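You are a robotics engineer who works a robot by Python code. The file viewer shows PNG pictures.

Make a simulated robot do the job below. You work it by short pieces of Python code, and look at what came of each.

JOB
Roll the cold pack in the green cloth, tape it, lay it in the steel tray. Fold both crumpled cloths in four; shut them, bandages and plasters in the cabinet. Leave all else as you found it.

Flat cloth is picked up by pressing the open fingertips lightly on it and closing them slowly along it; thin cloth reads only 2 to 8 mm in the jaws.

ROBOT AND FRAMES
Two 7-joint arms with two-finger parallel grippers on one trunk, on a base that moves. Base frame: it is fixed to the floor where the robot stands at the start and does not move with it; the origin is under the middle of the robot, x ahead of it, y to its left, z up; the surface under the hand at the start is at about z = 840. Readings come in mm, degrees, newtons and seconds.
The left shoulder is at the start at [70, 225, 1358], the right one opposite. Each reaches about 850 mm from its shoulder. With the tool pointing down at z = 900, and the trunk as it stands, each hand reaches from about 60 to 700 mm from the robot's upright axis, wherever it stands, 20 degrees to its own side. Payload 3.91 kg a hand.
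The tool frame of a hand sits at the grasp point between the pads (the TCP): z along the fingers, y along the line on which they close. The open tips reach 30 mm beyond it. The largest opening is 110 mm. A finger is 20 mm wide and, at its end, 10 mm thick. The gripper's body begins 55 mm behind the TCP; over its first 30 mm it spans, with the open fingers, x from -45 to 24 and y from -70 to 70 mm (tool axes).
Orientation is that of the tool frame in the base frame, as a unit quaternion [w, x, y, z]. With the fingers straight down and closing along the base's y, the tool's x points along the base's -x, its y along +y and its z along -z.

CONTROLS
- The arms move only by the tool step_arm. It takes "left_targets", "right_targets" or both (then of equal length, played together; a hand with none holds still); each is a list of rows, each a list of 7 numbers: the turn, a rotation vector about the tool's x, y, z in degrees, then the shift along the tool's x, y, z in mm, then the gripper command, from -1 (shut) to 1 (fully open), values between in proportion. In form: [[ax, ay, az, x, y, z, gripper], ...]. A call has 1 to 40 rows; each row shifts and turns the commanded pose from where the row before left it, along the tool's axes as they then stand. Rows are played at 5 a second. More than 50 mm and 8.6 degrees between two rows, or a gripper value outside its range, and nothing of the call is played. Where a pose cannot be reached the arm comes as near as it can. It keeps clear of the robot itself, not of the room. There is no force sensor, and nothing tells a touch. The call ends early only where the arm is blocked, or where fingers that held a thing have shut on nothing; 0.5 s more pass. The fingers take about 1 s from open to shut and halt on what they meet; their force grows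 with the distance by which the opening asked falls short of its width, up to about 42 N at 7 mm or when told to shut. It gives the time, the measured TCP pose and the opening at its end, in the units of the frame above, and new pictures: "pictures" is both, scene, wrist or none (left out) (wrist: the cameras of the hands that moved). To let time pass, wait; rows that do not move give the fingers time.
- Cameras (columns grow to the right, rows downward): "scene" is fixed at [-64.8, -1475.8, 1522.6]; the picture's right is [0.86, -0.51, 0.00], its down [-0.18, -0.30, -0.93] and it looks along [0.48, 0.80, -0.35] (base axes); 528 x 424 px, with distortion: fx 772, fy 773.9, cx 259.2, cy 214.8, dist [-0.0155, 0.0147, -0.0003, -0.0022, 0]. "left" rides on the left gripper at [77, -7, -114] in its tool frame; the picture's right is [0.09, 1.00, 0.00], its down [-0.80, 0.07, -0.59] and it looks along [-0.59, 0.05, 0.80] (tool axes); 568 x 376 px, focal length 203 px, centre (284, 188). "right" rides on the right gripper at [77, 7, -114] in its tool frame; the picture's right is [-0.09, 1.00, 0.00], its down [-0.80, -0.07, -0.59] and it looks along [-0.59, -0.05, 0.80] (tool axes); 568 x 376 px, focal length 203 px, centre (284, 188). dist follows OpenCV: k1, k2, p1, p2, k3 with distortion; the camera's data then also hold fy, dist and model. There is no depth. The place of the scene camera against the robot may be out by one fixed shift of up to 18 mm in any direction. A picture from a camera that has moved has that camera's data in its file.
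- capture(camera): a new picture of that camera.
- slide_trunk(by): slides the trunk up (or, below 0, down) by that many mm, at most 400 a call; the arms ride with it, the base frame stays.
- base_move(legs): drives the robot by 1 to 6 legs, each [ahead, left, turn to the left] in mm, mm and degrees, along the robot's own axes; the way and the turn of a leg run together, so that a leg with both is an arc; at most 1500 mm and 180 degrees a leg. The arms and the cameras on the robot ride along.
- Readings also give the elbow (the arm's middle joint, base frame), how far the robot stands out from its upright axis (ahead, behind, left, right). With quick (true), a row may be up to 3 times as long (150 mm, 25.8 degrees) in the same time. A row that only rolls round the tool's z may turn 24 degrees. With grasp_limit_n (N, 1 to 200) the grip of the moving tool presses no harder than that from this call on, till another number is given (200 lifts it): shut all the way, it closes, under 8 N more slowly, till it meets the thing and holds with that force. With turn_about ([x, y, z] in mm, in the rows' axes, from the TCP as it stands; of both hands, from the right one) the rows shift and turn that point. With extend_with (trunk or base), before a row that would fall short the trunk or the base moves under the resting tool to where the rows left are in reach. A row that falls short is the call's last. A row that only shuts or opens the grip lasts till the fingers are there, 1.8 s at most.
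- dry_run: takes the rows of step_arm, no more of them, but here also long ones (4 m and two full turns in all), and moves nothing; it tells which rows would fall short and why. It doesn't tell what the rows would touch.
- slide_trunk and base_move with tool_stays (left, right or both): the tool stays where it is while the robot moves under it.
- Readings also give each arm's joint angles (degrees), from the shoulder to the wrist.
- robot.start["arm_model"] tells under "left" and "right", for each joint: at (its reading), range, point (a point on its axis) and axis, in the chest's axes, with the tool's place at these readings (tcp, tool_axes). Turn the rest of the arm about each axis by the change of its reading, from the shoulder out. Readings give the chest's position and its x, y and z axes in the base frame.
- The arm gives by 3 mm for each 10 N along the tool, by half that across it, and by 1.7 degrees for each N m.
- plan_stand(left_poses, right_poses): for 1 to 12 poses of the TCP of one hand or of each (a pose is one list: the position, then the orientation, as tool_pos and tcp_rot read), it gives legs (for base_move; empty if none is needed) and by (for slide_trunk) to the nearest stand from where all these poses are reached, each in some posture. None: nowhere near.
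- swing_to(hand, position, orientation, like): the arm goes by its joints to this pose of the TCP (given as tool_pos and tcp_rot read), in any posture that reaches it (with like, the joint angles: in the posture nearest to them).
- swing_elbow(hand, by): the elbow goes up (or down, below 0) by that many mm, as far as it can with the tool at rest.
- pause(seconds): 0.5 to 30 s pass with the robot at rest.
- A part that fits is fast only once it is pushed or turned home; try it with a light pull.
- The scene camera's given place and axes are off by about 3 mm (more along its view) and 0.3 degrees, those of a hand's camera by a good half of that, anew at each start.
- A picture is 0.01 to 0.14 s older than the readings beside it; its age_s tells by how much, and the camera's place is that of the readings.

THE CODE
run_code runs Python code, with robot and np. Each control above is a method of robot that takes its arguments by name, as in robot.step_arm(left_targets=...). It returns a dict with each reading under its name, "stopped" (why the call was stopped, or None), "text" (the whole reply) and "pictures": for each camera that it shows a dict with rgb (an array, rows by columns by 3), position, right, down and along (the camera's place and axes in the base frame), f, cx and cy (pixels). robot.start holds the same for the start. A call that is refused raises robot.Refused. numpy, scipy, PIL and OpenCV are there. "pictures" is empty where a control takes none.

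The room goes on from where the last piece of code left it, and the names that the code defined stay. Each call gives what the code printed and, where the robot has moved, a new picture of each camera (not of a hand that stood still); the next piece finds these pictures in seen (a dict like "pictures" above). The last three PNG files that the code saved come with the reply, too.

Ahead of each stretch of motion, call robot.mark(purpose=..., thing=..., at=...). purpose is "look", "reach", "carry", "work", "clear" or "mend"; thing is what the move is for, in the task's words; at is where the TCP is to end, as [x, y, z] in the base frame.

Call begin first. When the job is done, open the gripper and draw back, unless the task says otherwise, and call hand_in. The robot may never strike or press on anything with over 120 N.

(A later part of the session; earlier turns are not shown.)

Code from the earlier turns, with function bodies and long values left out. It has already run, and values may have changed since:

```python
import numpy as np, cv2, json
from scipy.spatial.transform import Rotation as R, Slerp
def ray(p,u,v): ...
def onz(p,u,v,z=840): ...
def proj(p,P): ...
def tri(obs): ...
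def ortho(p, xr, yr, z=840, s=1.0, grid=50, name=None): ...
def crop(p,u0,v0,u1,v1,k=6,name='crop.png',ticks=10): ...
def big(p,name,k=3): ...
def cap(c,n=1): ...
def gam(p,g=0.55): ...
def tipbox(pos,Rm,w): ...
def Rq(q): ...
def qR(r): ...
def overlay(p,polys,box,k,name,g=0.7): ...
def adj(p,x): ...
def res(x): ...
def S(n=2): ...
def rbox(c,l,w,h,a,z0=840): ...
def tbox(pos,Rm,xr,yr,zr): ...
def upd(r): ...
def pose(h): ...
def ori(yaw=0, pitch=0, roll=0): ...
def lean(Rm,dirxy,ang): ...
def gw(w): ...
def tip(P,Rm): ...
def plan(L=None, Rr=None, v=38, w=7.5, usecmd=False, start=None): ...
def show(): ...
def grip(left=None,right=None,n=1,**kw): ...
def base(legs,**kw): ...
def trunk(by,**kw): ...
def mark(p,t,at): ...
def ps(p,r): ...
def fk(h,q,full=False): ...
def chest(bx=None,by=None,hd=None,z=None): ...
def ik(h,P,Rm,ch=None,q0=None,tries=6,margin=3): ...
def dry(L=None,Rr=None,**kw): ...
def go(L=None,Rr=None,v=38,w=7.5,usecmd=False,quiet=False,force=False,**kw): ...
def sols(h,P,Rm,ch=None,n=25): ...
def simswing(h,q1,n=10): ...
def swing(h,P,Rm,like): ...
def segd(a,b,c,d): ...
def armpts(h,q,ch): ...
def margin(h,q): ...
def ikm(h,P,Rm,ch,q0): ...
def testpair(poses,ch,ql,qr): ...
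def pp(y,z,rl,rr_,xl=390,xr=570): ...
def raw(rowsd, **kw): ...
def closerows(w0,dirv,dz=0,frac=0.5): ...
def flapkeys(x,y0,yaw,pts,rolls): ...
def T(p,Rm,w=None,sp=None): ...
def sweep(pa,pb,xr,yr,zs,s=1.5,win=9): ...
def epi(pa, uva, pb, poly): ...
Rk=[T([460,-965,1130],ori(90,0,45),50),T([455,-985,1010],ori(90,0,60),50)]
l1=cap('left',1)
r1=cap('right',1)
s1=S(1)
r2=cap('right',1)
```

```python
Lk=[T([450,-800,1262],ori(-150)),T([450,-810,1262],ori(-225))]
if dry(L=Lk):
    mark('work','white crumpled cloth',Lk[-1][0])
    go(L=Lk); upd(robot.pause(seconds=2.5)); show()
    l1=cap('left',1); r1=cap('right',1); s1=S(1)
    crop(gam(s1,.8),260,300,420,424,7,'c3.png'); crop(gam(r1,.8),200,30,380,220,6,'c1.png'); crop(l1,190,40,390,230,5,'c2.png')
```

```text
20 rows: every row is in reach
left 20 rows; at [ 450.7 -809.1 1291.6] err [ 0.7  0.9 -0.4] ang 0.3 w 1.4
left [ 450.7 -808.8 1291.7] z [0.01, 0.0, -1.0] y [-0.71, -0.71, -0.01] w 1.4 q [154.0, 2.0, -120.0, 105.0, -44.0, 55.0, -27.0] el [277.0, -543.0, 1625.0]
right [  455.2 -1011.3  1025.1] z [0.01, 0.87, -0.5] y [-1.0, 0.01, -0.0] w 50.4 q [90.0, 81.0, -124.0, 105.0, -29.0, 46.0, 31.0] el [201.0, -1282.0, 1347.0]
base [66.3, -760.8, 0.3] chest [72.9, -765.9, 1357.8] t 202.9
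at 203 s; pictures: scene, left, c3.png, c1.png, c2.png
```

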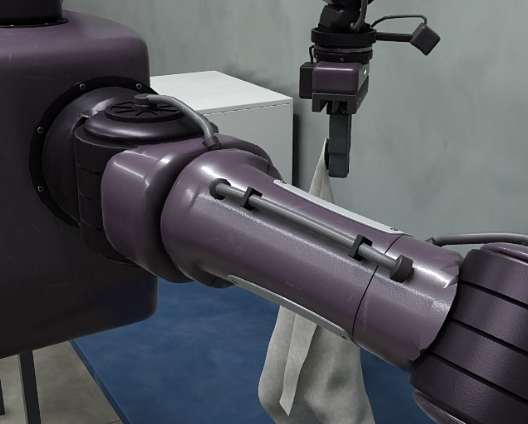

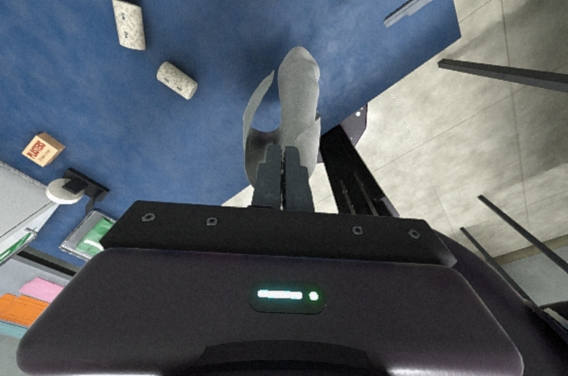

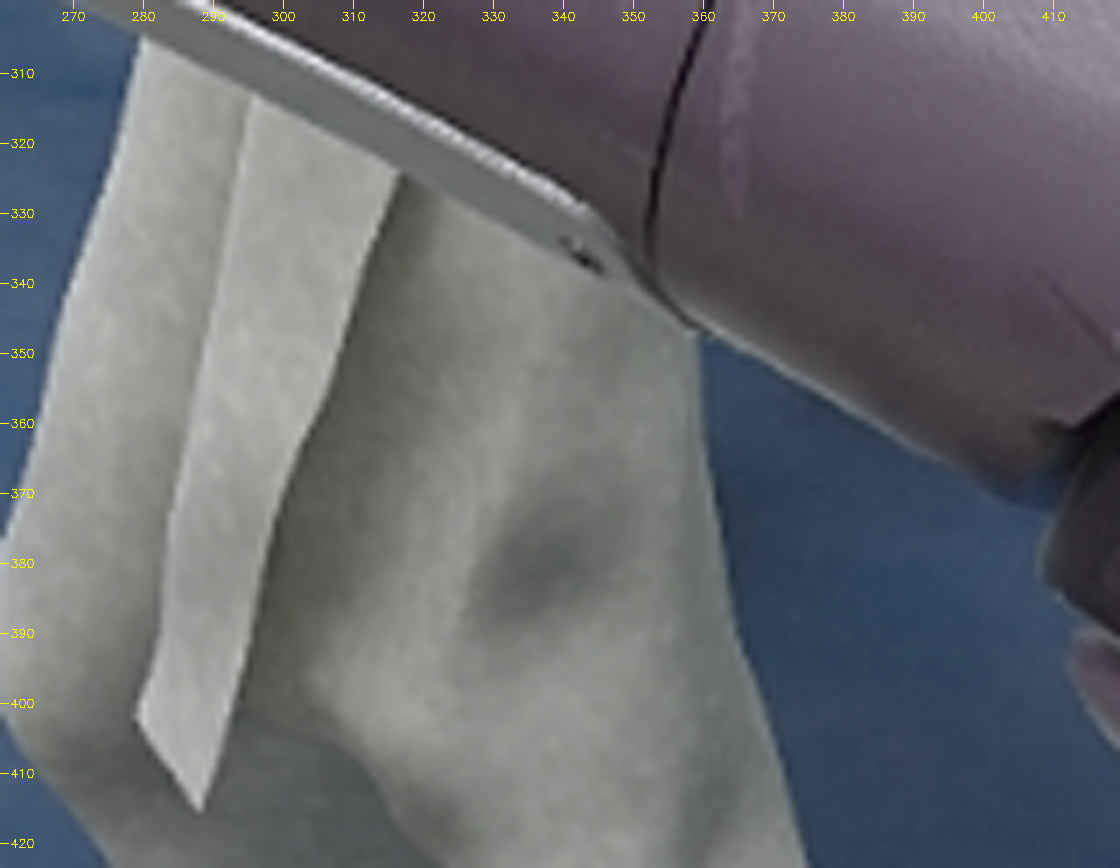

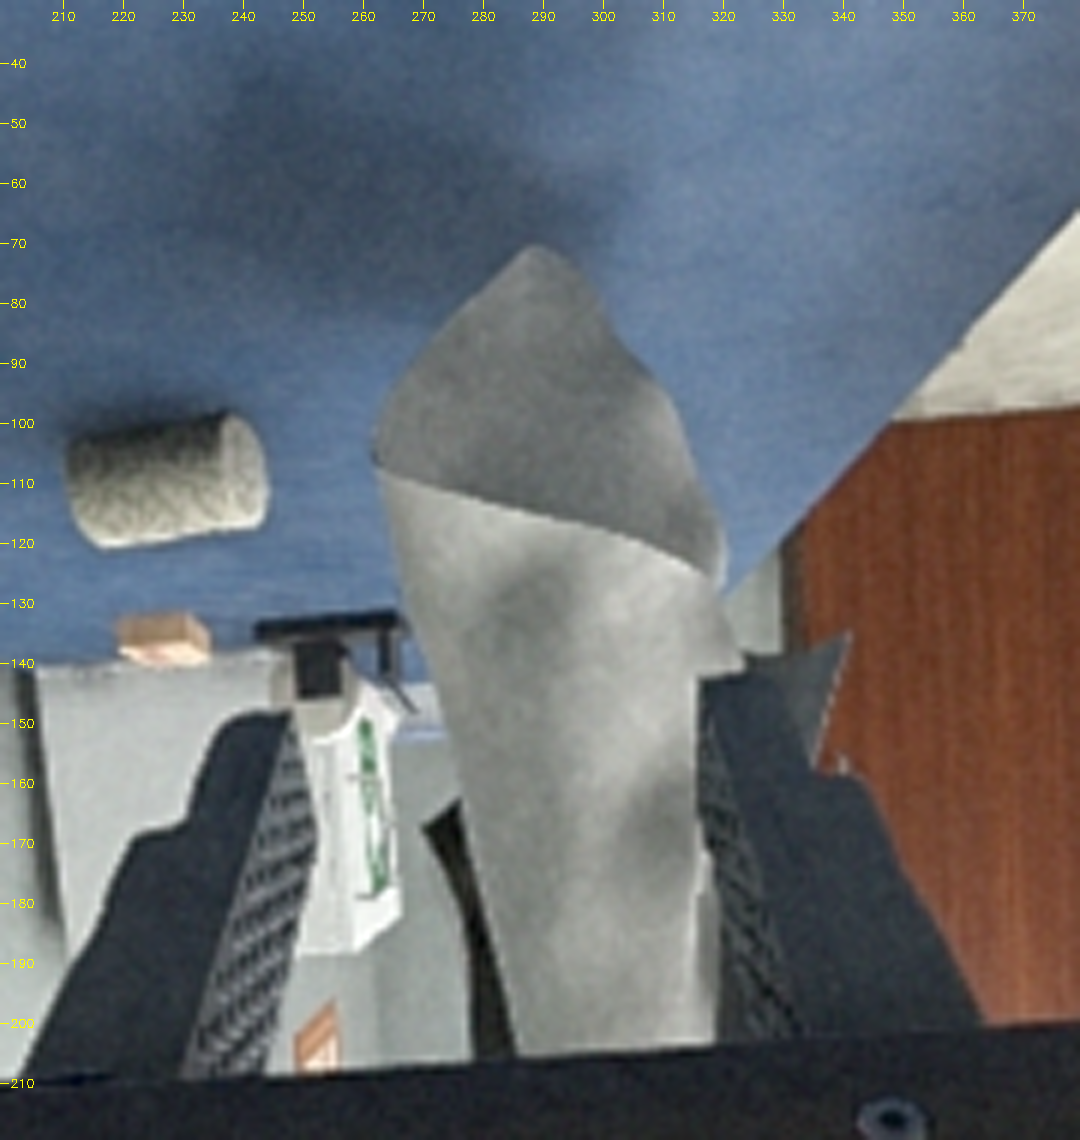

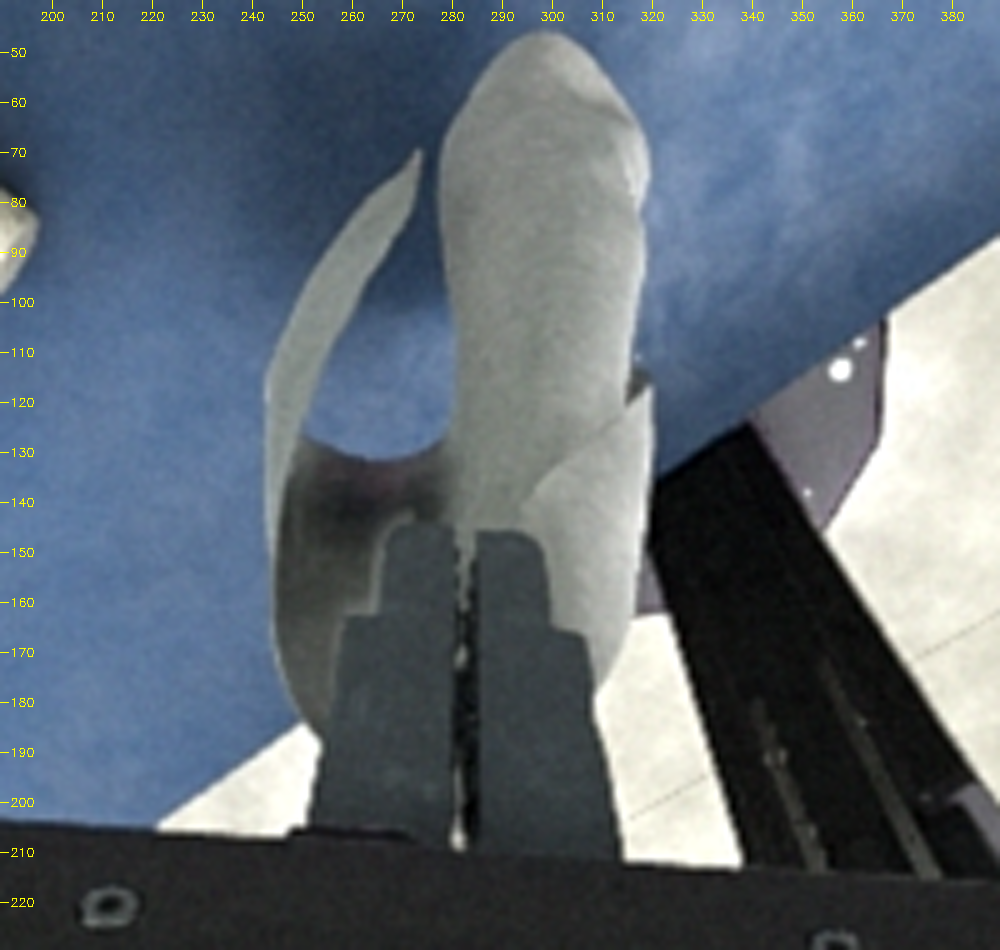

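```python
print(tri([(s1,288,416),(r1,341,135)]), tri([(s1,279,402),(r1,341,135)]))
for uv in [(288,416),(279,402),(295,313),(316,324)]:
    o,d=ray(s1,*uv); print(uv,[(P.round().tolist(),proj(r1,P).round().tolist(),proj(l1,P).round().tolist()) for P in [o+d*t for t in (940,970,1000)]])
o,d=ray(l1,273.5,69); print([(P.round().tolist(),proj(r1,P).round().tolist(),proj(s1,P).round().tolist()) for P in [o+d*t for t in (400,430,460)]])
```

```text
(array([ 372.2, -830.8,  977.2]), [array([ 0.7, -1.7]), array([ 0.9, -1.3])]) (array([ 370.7, -809. ,  978.8]), [array([-1. ,  2.5]), array([-1.2,  1.7])])
(288, 416) [([364.0, -842.0, 985.0], [350.0, 137.0], [325.0, 113.0]), ([377.0, -822.0, 967.0], [337.0, 128.0], [312.0, 112.0]), ([391.0, -801.0, 950.0], [326.0, 120.0], [300.0, 111.0])]
(279, 402) [([360.0, -829.0, 998.0], [351.0, 147.0], [322.0, 121.0]), ([373.0, -808.0, 981.0], [338.0, 138.0], [309.0, 120.0]), ([386.0, -787.0, 964.0], [327.0, 130.0], [296.0, 119.0])]
(295, 313) [([405.0, -793.0, 1087.0], [321.0, 202.0], [296.0, 132.0]), ([419.0, -771.0, 1073.0], [311.0, 193.0], [280.0, 130.0]), ([434.0, -749.0, 1059.0], [302.0, 185.0], [265.0, 129.0])]
(316, 324) [([422.0, -813.0, 1077.0], [312.0, 199.0], [298.0, 113.0]), ([437.0, -791.0, 1062.0], [301.0, 189.0], [282.0, 112.0]), ([453.0, -770.0, 1048.0], [292.0, 181.0], [267.0, 111.0])]
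[([490.0, -816.0, 1009.0], [268.0, 161.0], [360.0, 358.0]), ([488.0, -813.0, 980.0], [267.0, 143.0], [356.0, 377.0]), ([487.0, -810.0, 950.0], [267.0, 124.0], [353.0, 396.0])]
at 203 s; pictures: none, as the robot has not moved
```

```python
def frame(z,y):
    z=np.array(z,float); z/=np.linalg.norm(z); y=np.array(y,float); y-=z*(y@z); y/=np.linalg.norm(y)
    return R.from_matrix(np.array([np.cross(y,z),y,z]).T)
b=frame([-0.1,0.9,-0.42],[-0.93,0,0.3])
Rk=[T([383,-875,1010],b,36)]
if dry(Rr=Rk):
    mark('reach','white crumpled cloth',tip([377,-815,983],b))
    go(Rr=Rk); show()
    l2=cap('left',1); r2=cap('right',1); s2=S(1)
    crop(gam(s2,.8),240,300,400,424,7,'c3.png'); crop(gam(r2,.8),200,40,380,220,6,'c1.png'); crop(l2,230,40,390,200,6,'c2.png')
```

```text
5 rows: every row is in reach
right 5 rows; at [ 385.4 -902.  1022.2] err [-0.6  0.  -0.4] ang 0.5 w 35.3
left [ 450.7 -808.8 1291.7] z [0.0, 0.0, -1.0] y [-0.71, -0.71, -0.01] w 1.4 q [154.0, 2.0, -120.0, 104.0, -44.0, 55.0, -27.0] el [277.0, -543.0, 1625.0]
right [ 385.4 -902.  1022.2] z [-0.11, 0.9, -0.42] y [-0.96, 0.02, 0.29] w 35.3 q [79.0, 77.0, -122.0, 118.0, -20.0, 37.0, 52.0] el [220.0, -1276.0, 1332.0]
base [66.3, -760.8, 0.3] chest [72.8, -765.5, 1357.8] t 204.7
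at 205 s; pictures: scene, right, c3.png, c1.png, c2.png
```

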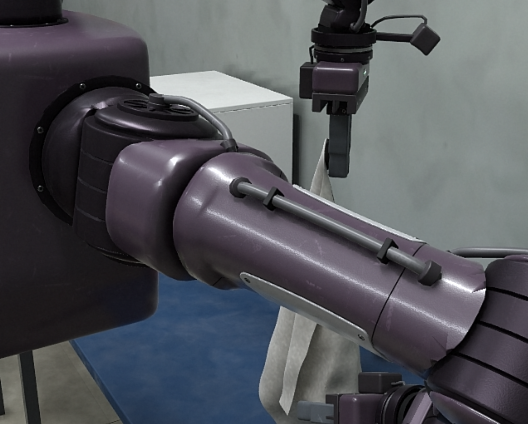

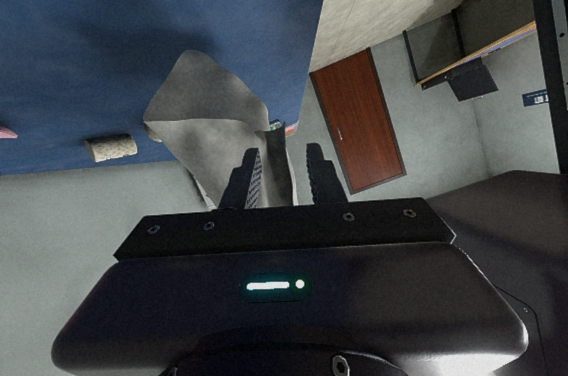

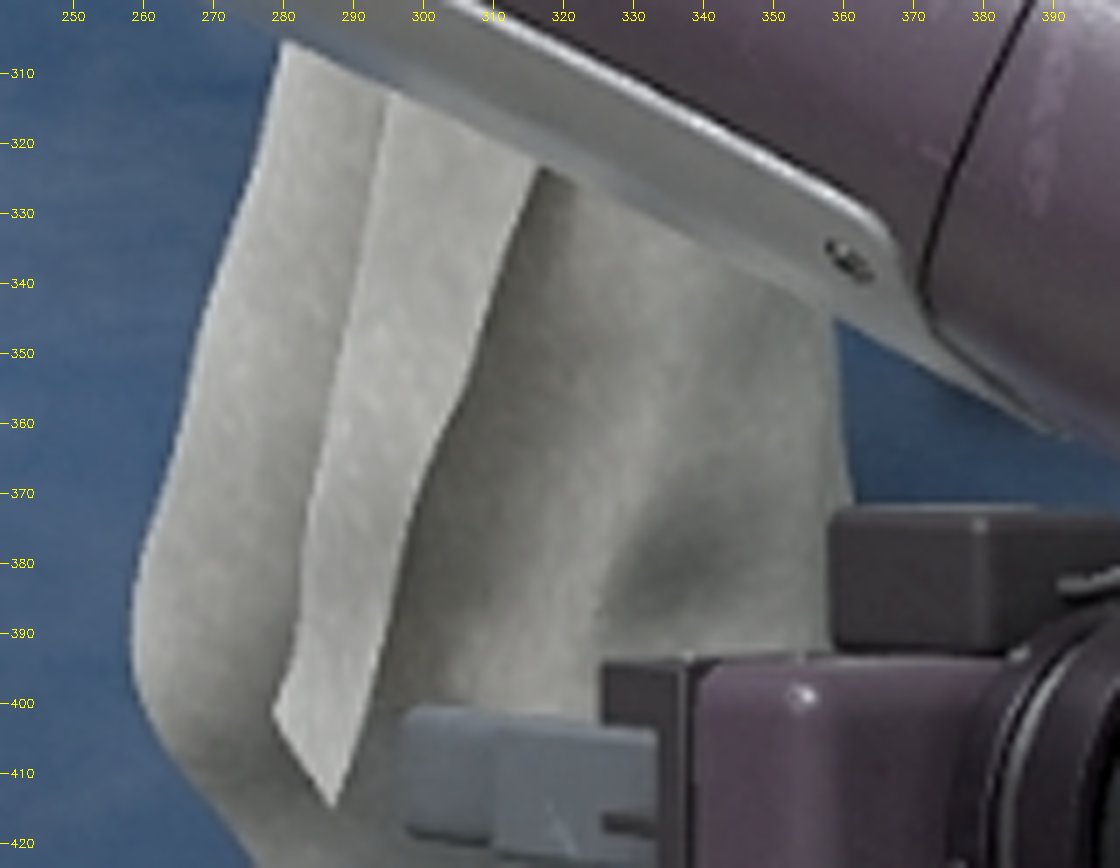

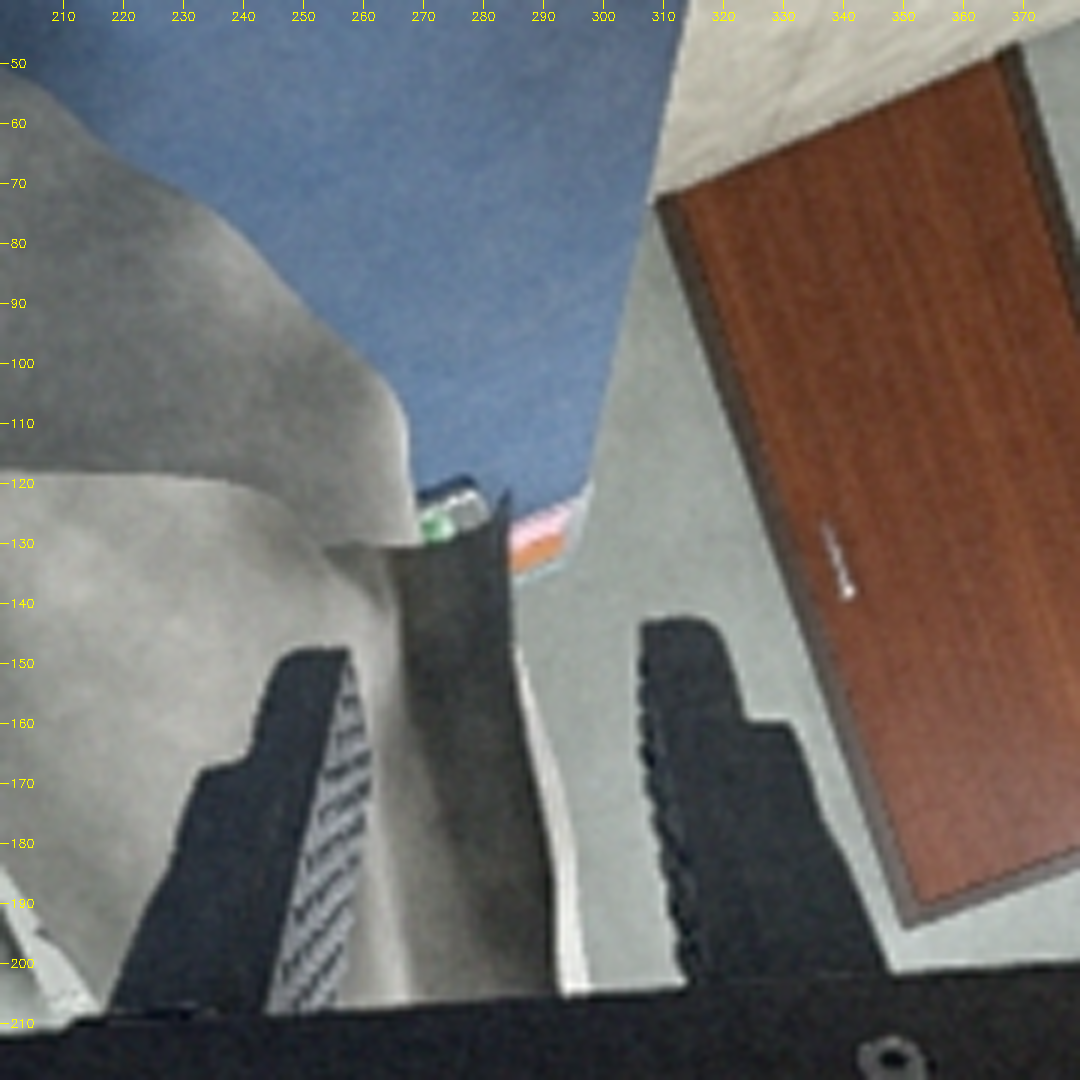

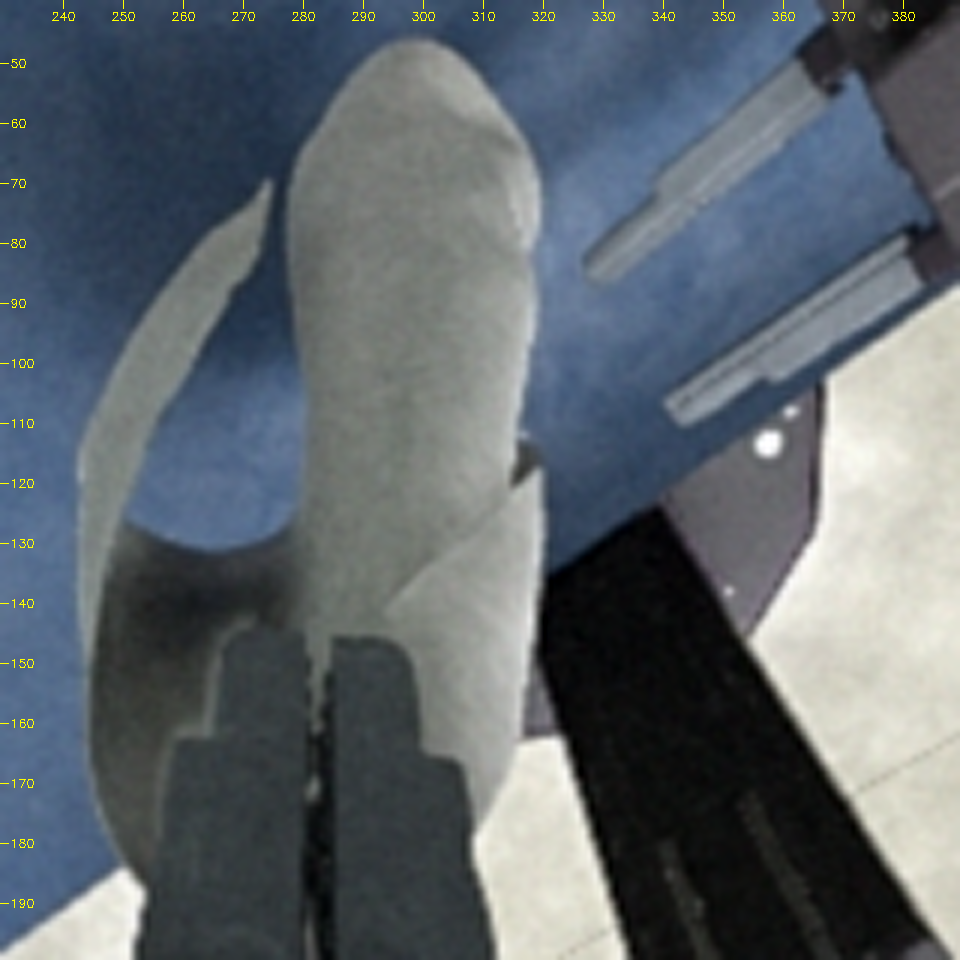

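```python
show()
s3=S('s3'); r3=cap('right','r3'); l3=cap('left','l3')
import inspect
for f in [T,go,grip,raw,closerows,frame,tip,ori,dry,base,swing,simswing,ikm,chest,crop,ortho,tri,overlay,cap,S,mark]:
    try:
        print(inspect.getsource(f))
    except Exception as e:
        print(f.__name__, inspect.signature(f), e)
```

```text
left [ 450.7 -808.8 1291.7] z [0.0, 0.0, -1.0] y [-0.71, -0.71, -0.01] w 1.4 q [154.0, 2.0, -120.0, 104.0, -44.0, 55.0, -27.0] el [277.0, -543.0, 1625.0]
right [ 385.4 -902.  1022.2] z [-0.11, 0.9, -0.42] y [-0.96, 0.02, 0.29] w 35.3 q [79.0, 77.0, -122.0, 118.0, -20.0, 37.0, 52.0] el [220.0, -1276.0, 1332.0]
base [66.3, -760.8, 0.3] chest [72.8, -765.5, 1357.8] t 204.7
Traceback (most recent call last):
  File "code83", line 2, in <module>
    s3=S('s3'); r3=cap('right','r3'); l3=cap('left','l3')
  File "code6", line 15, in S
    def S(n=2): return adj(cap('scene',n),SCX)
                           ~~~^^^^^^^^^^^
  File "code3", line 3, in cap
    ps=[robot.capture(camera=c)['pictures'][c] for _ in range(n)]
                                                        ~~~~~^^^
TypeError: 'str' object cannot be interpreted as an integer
at 205 s; pictures: none, as the robot has not moved
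```

```python
s3=S(); r3=cap('right'); l3=cap('left')
```

```text
at 205 s; pictures: none, as the robot has not moved
```

```python
big(gam(s3,0.8),'a.png',2); big(gam(r3,0.8),'b.png',2); big(gam(l3,0.8),'c.png',2)
```

```text
at 205 s; pictures: a.png, b.png, c.png
```

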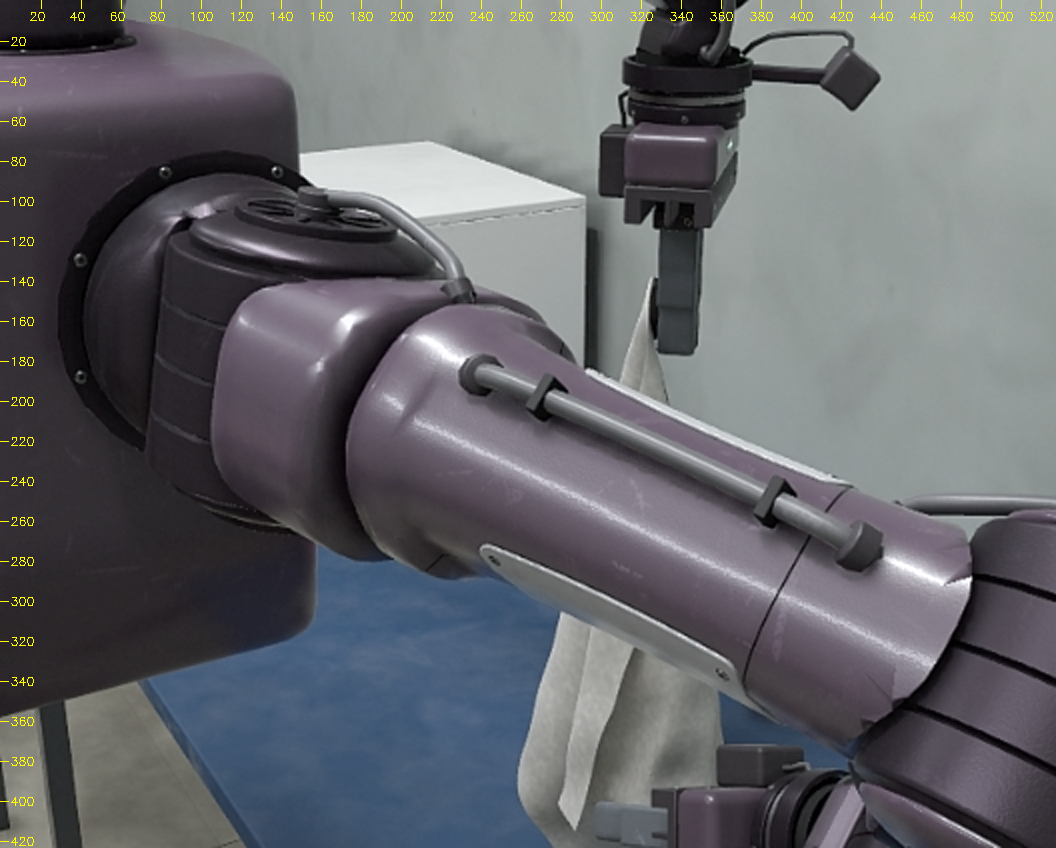

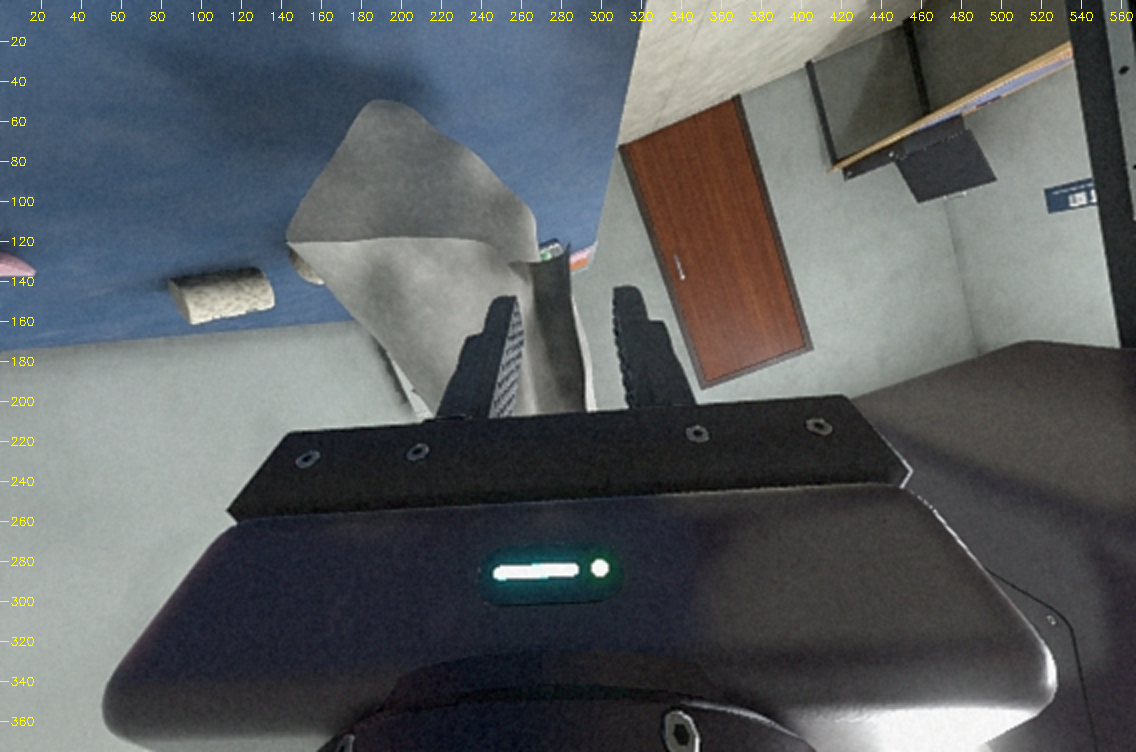

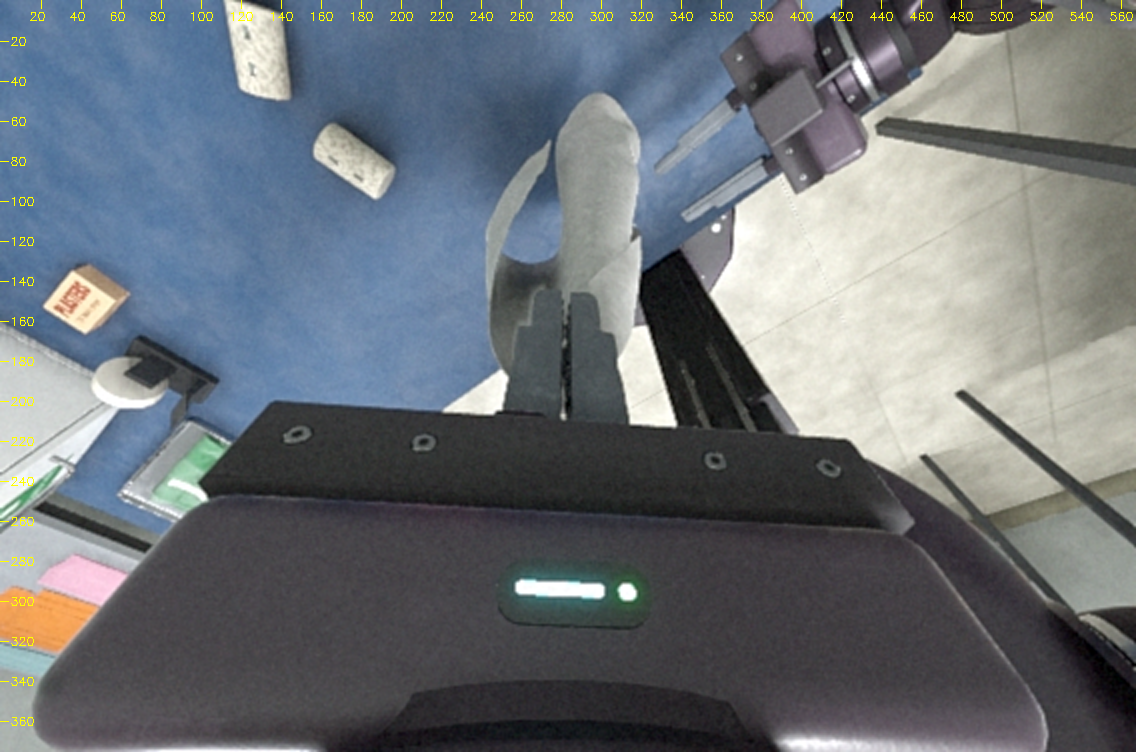

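```python
print(tri([(s3,287,415),(r3,284,121)]))
b=frame([-0.1,0.9,-0.42],[-0.93,0,0.3])
mark('reach','white cloth',tip([376,-814,983],b))
go(Rr=[T([376,-814,983],b,30,16)])
s4=S(); r4=cap('right'); l4=cap('left')
crop(gam(s4,0.8),230,300,400,424,6,'a.png'); crop(gam(r4,0.7),200,80,360,220,6,'b.png'); crop(l4,230,30,400,170,6,'c.png')
```

```text
(array([ 371. , -830.5,  978. ]), [array([ 0.8, -1.1]), array([ 0.7, -1.6])])
right 6 rows; at [ 379.  -841.2  995.5] err [-0.  -0.2 -0.1] ang 0.1 w 29.4
at 208 s; pictures: scene, right, a.png, b.png, c.png
```

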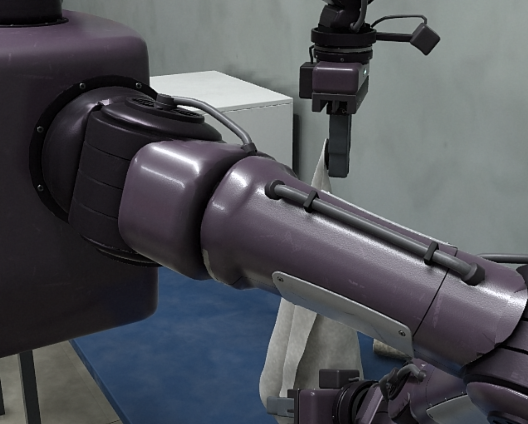

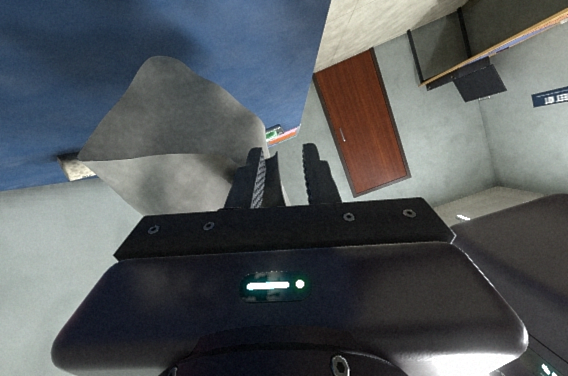

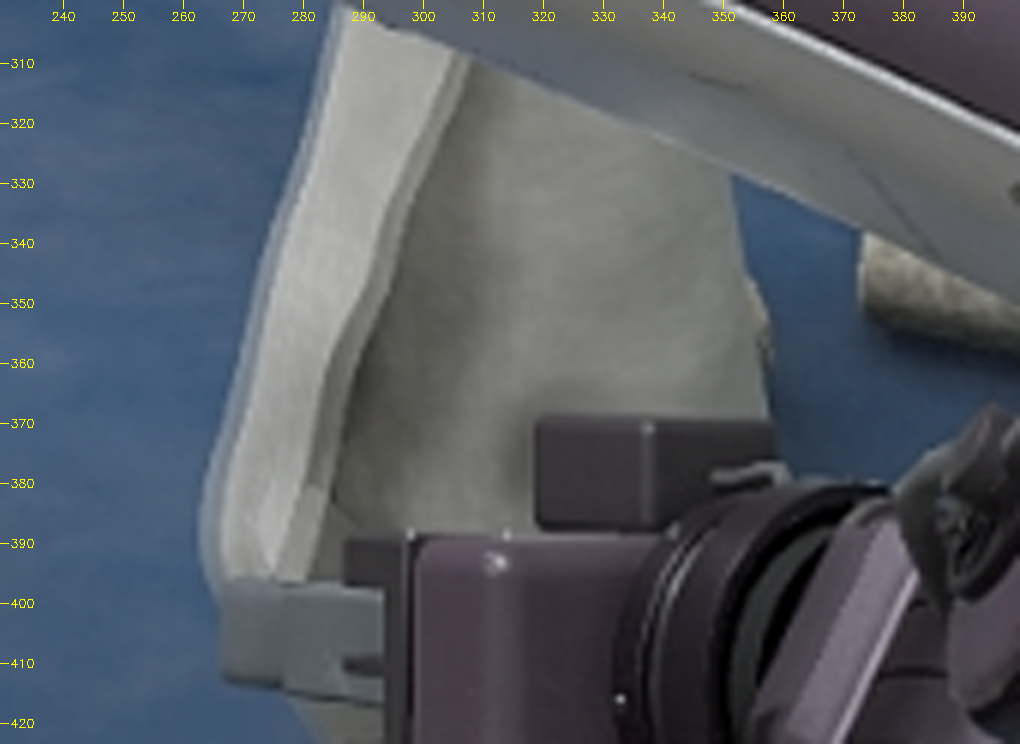

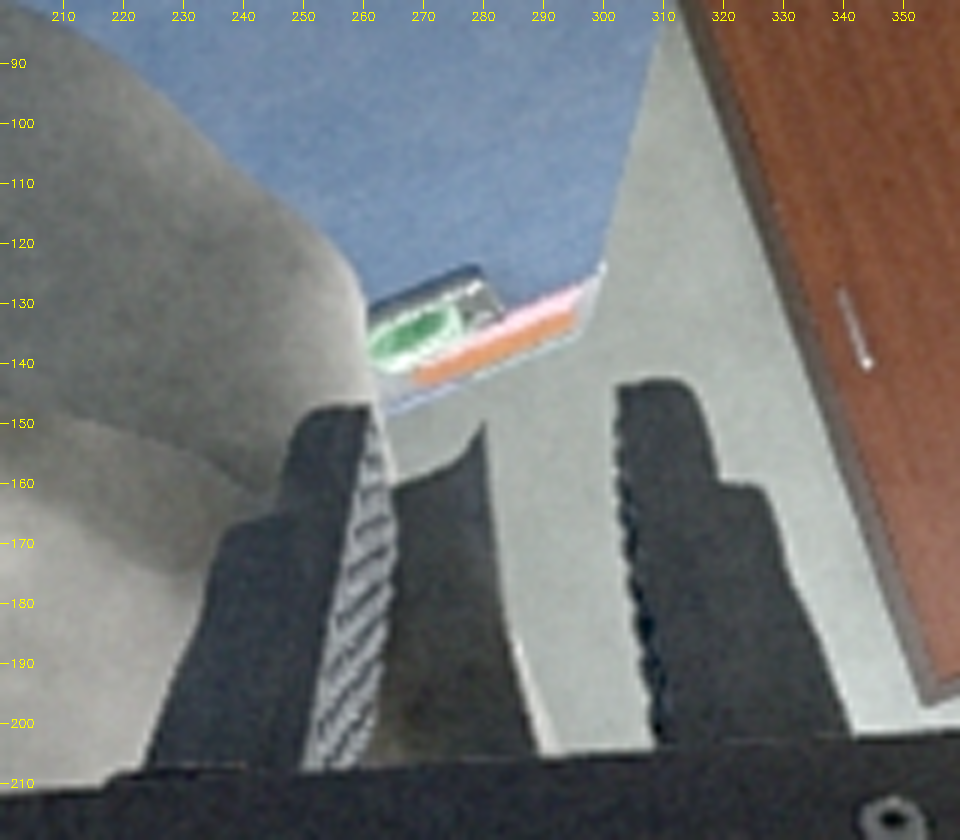

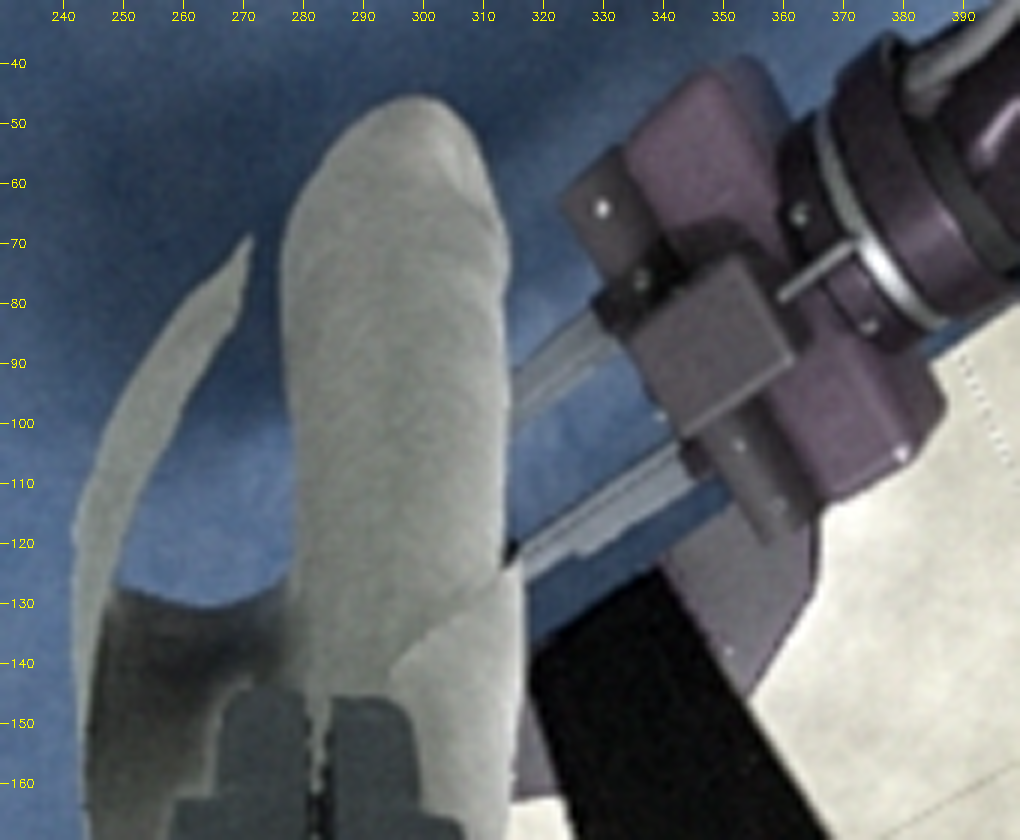

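```python
import time
time.sleep(1.5)
s4=S(); r4=cap('right',2); l4=cap('left')
crop(gam(s4,0.8),230,300,400,424,6,'a.png'); crop(gam(r4,0.7),200,80,360,220,6,'b.png')
P,Q=pose('right')
print(proj(r4,P+Q.apply([[0,0,30],[10,0,30],[-10,0,30],[0,0,15],[0,0,0]])))
print(proj(s4,P+Q.apply([[0,15,30],[0,-15,30],[0,0,30],[0,0,15],[0,0,0]])))
```

```text
[[283.  156.1]
 [281.8 144.4]
 [284.1 166.9]
 [283.  165.6]
 [282.9 176.8]]
[[273.8 402.7]
 [294.  402. ]
 [284.  402.4]
 [291.1 403.1]
 [298.5 403.9]]
at 210 s; pictures: a.png, b.png
```

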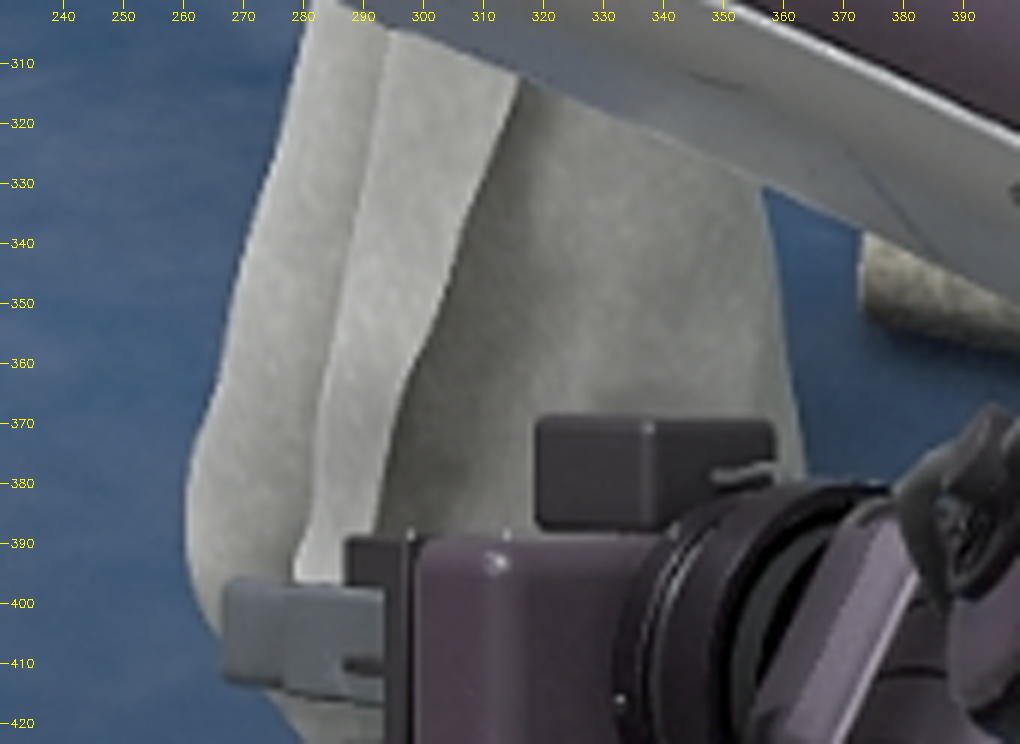

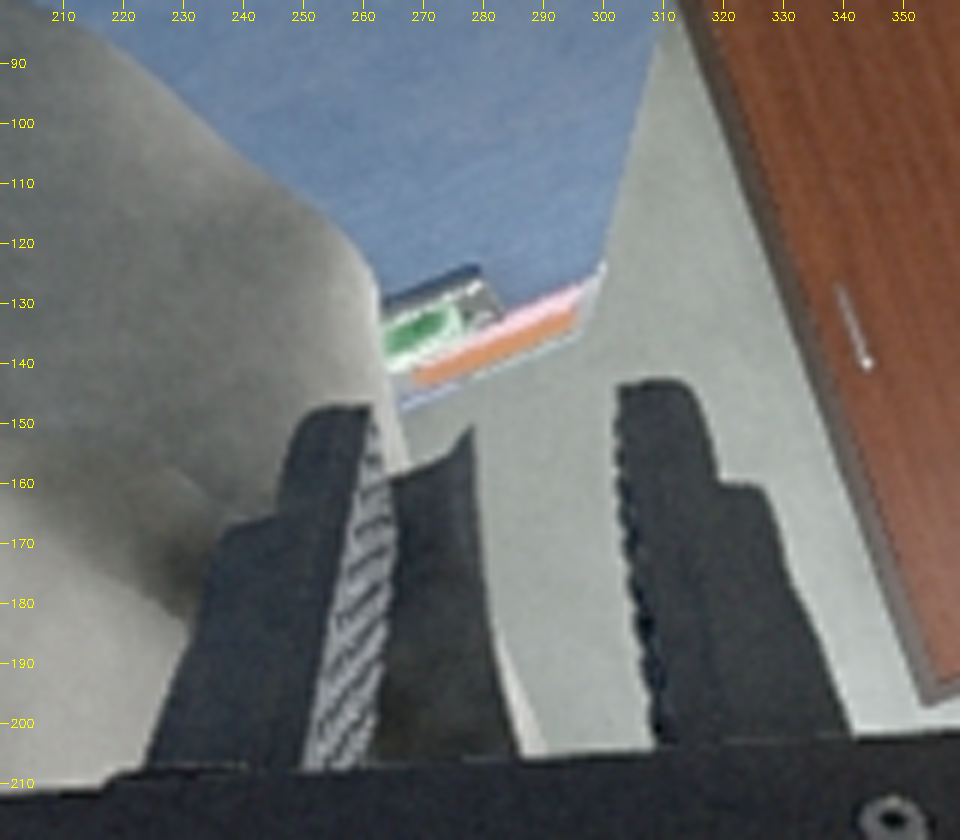

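```python
grip(right=0,grasp_limit_n=200)
s4=S(); r4=cap('right',2); l4=cap('left')
crop(gam(s4,0.8),230,300,400,424,6,'a.png'); crop(gam(r4,0.7),200,80,360,220,6,'b.png')
show()
```

```text
grip 1.4 1.8 None
left [ 450.7 -808.8 1291.7] z [0.01, 0.0, -1.0] y [-0.71, -0.71, -0.01] w 1.4 q [154.0, 2.0, -120.0, 104.0, -44.0, 55.0, -27.0] el [277.0, -544.0, 1625.0]
right [ 379.5 -841.8  995.8] z [-0.1, 0.9, -0.42] y [-0.95, 0.03, 0.3] w 1.8 q [74.0, 66.0, -122.0, 117.0, -10.0, 28.0, 57.0] el [268.0, -1255.0, 1310.0]
base [66.3, -760.8, 0.3] chest [73.0, -765.2, 1358.1] t 210.8
at 212 s; pictures: scene, right, a.png, b.png
```

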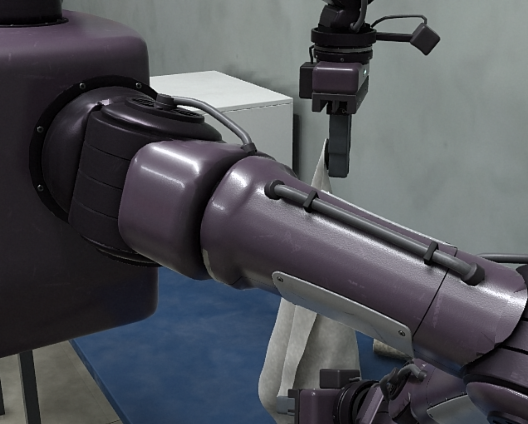

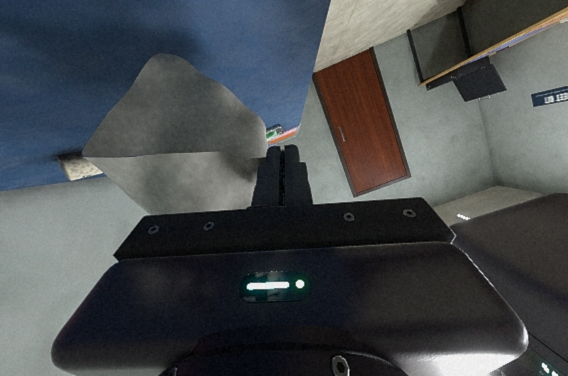

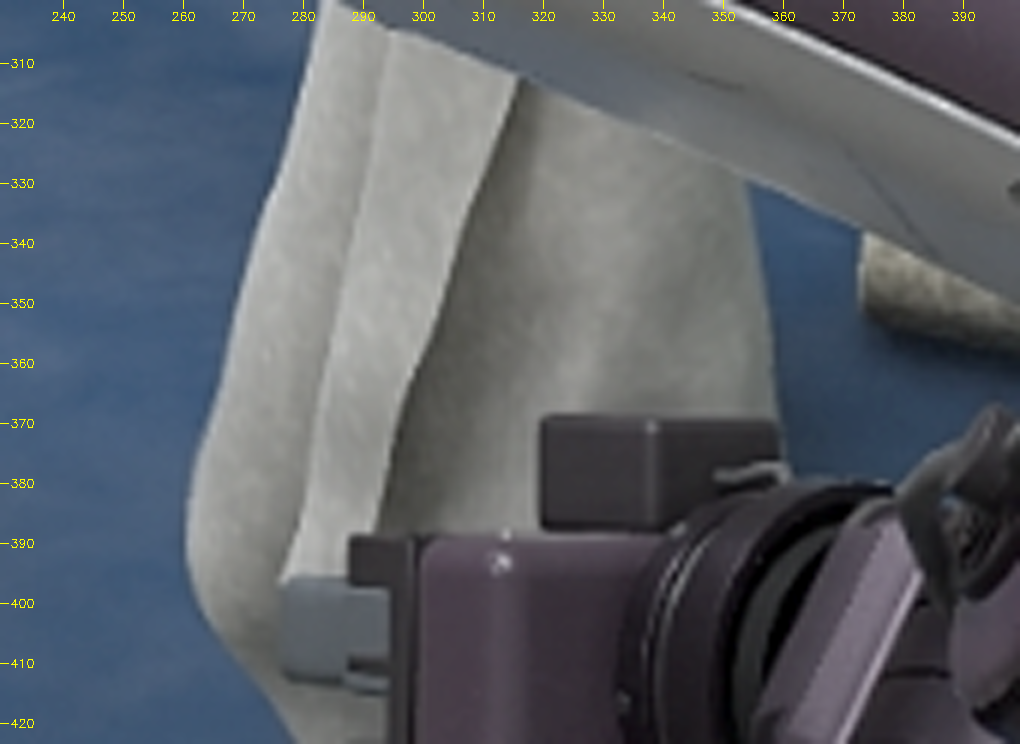

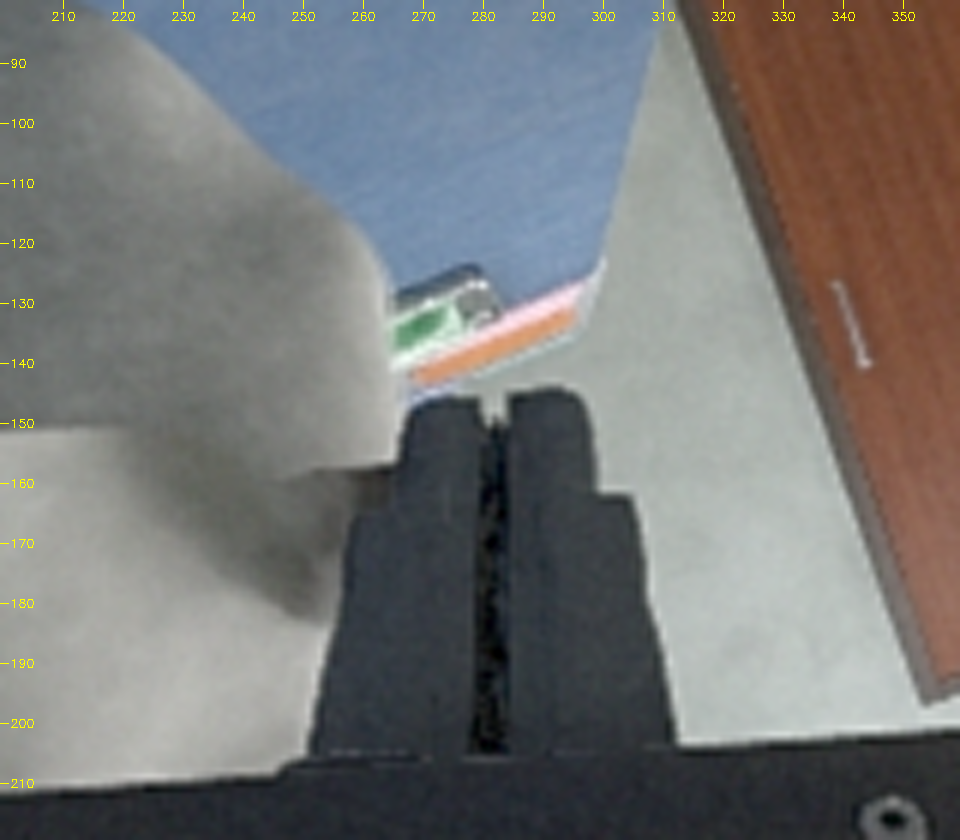

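```python
Lk=[([390,-715,1240],ori(-90),0)]; Rk=[([390,-985,1225],ori(90),0)]
if dry(L=Lk,Rr=Rk,v=24,w=7):
    mark('work','white cloth',[390,-985,1225])
    go(L=Lk,Rr=Rk,v=24,w=7)
    time.sleep(2)
    s5=S(); r5=cap('right',2); l5=cap('left',2); show()
    big(gam(s5,0.8),'a.png',2); big(gam(r5,0.8),'b.png',2); big(gam(l5,0.8),'c.png',2)
```

```text
24 rows: every row is in reach
left 24 rows; at [ 389.9 -714.8 1239.6] err [-0.1  0.2 -0.4] ang 0.4 w 1.4
right 24 rows; at [ 389.1 -983.6 1225.8] err [-0.9  1.4  0.8] ang 0.3 w 1.8
left [ 389.9 -714.8 1239.6] z [-0.01, -0.0, -1.0] y [1.0, -0.0, -0.01] w 1.4 q [139.0, 26.0, -105.0, 128.0, -67.0, 38.0, 105.0] el [326.0, -425.0, 1564.0]
right [ 389.1 -983.6 1225.8] z [0.0, -0.01, -1.0] y [-1.0, -0.0, 0.0] w 1.8 q [148.0, 59.0, -120.0, 140.0, -83.0, 34.0, 75.0] el [239.0, -1235.0, 1497.0]
base [66.3, -760.8, 0.3] chest [72.7, -764.2, 1358.0] t 217.7
at 218 s; pictures: scene, right, left, a.png, b.png, c.png
```

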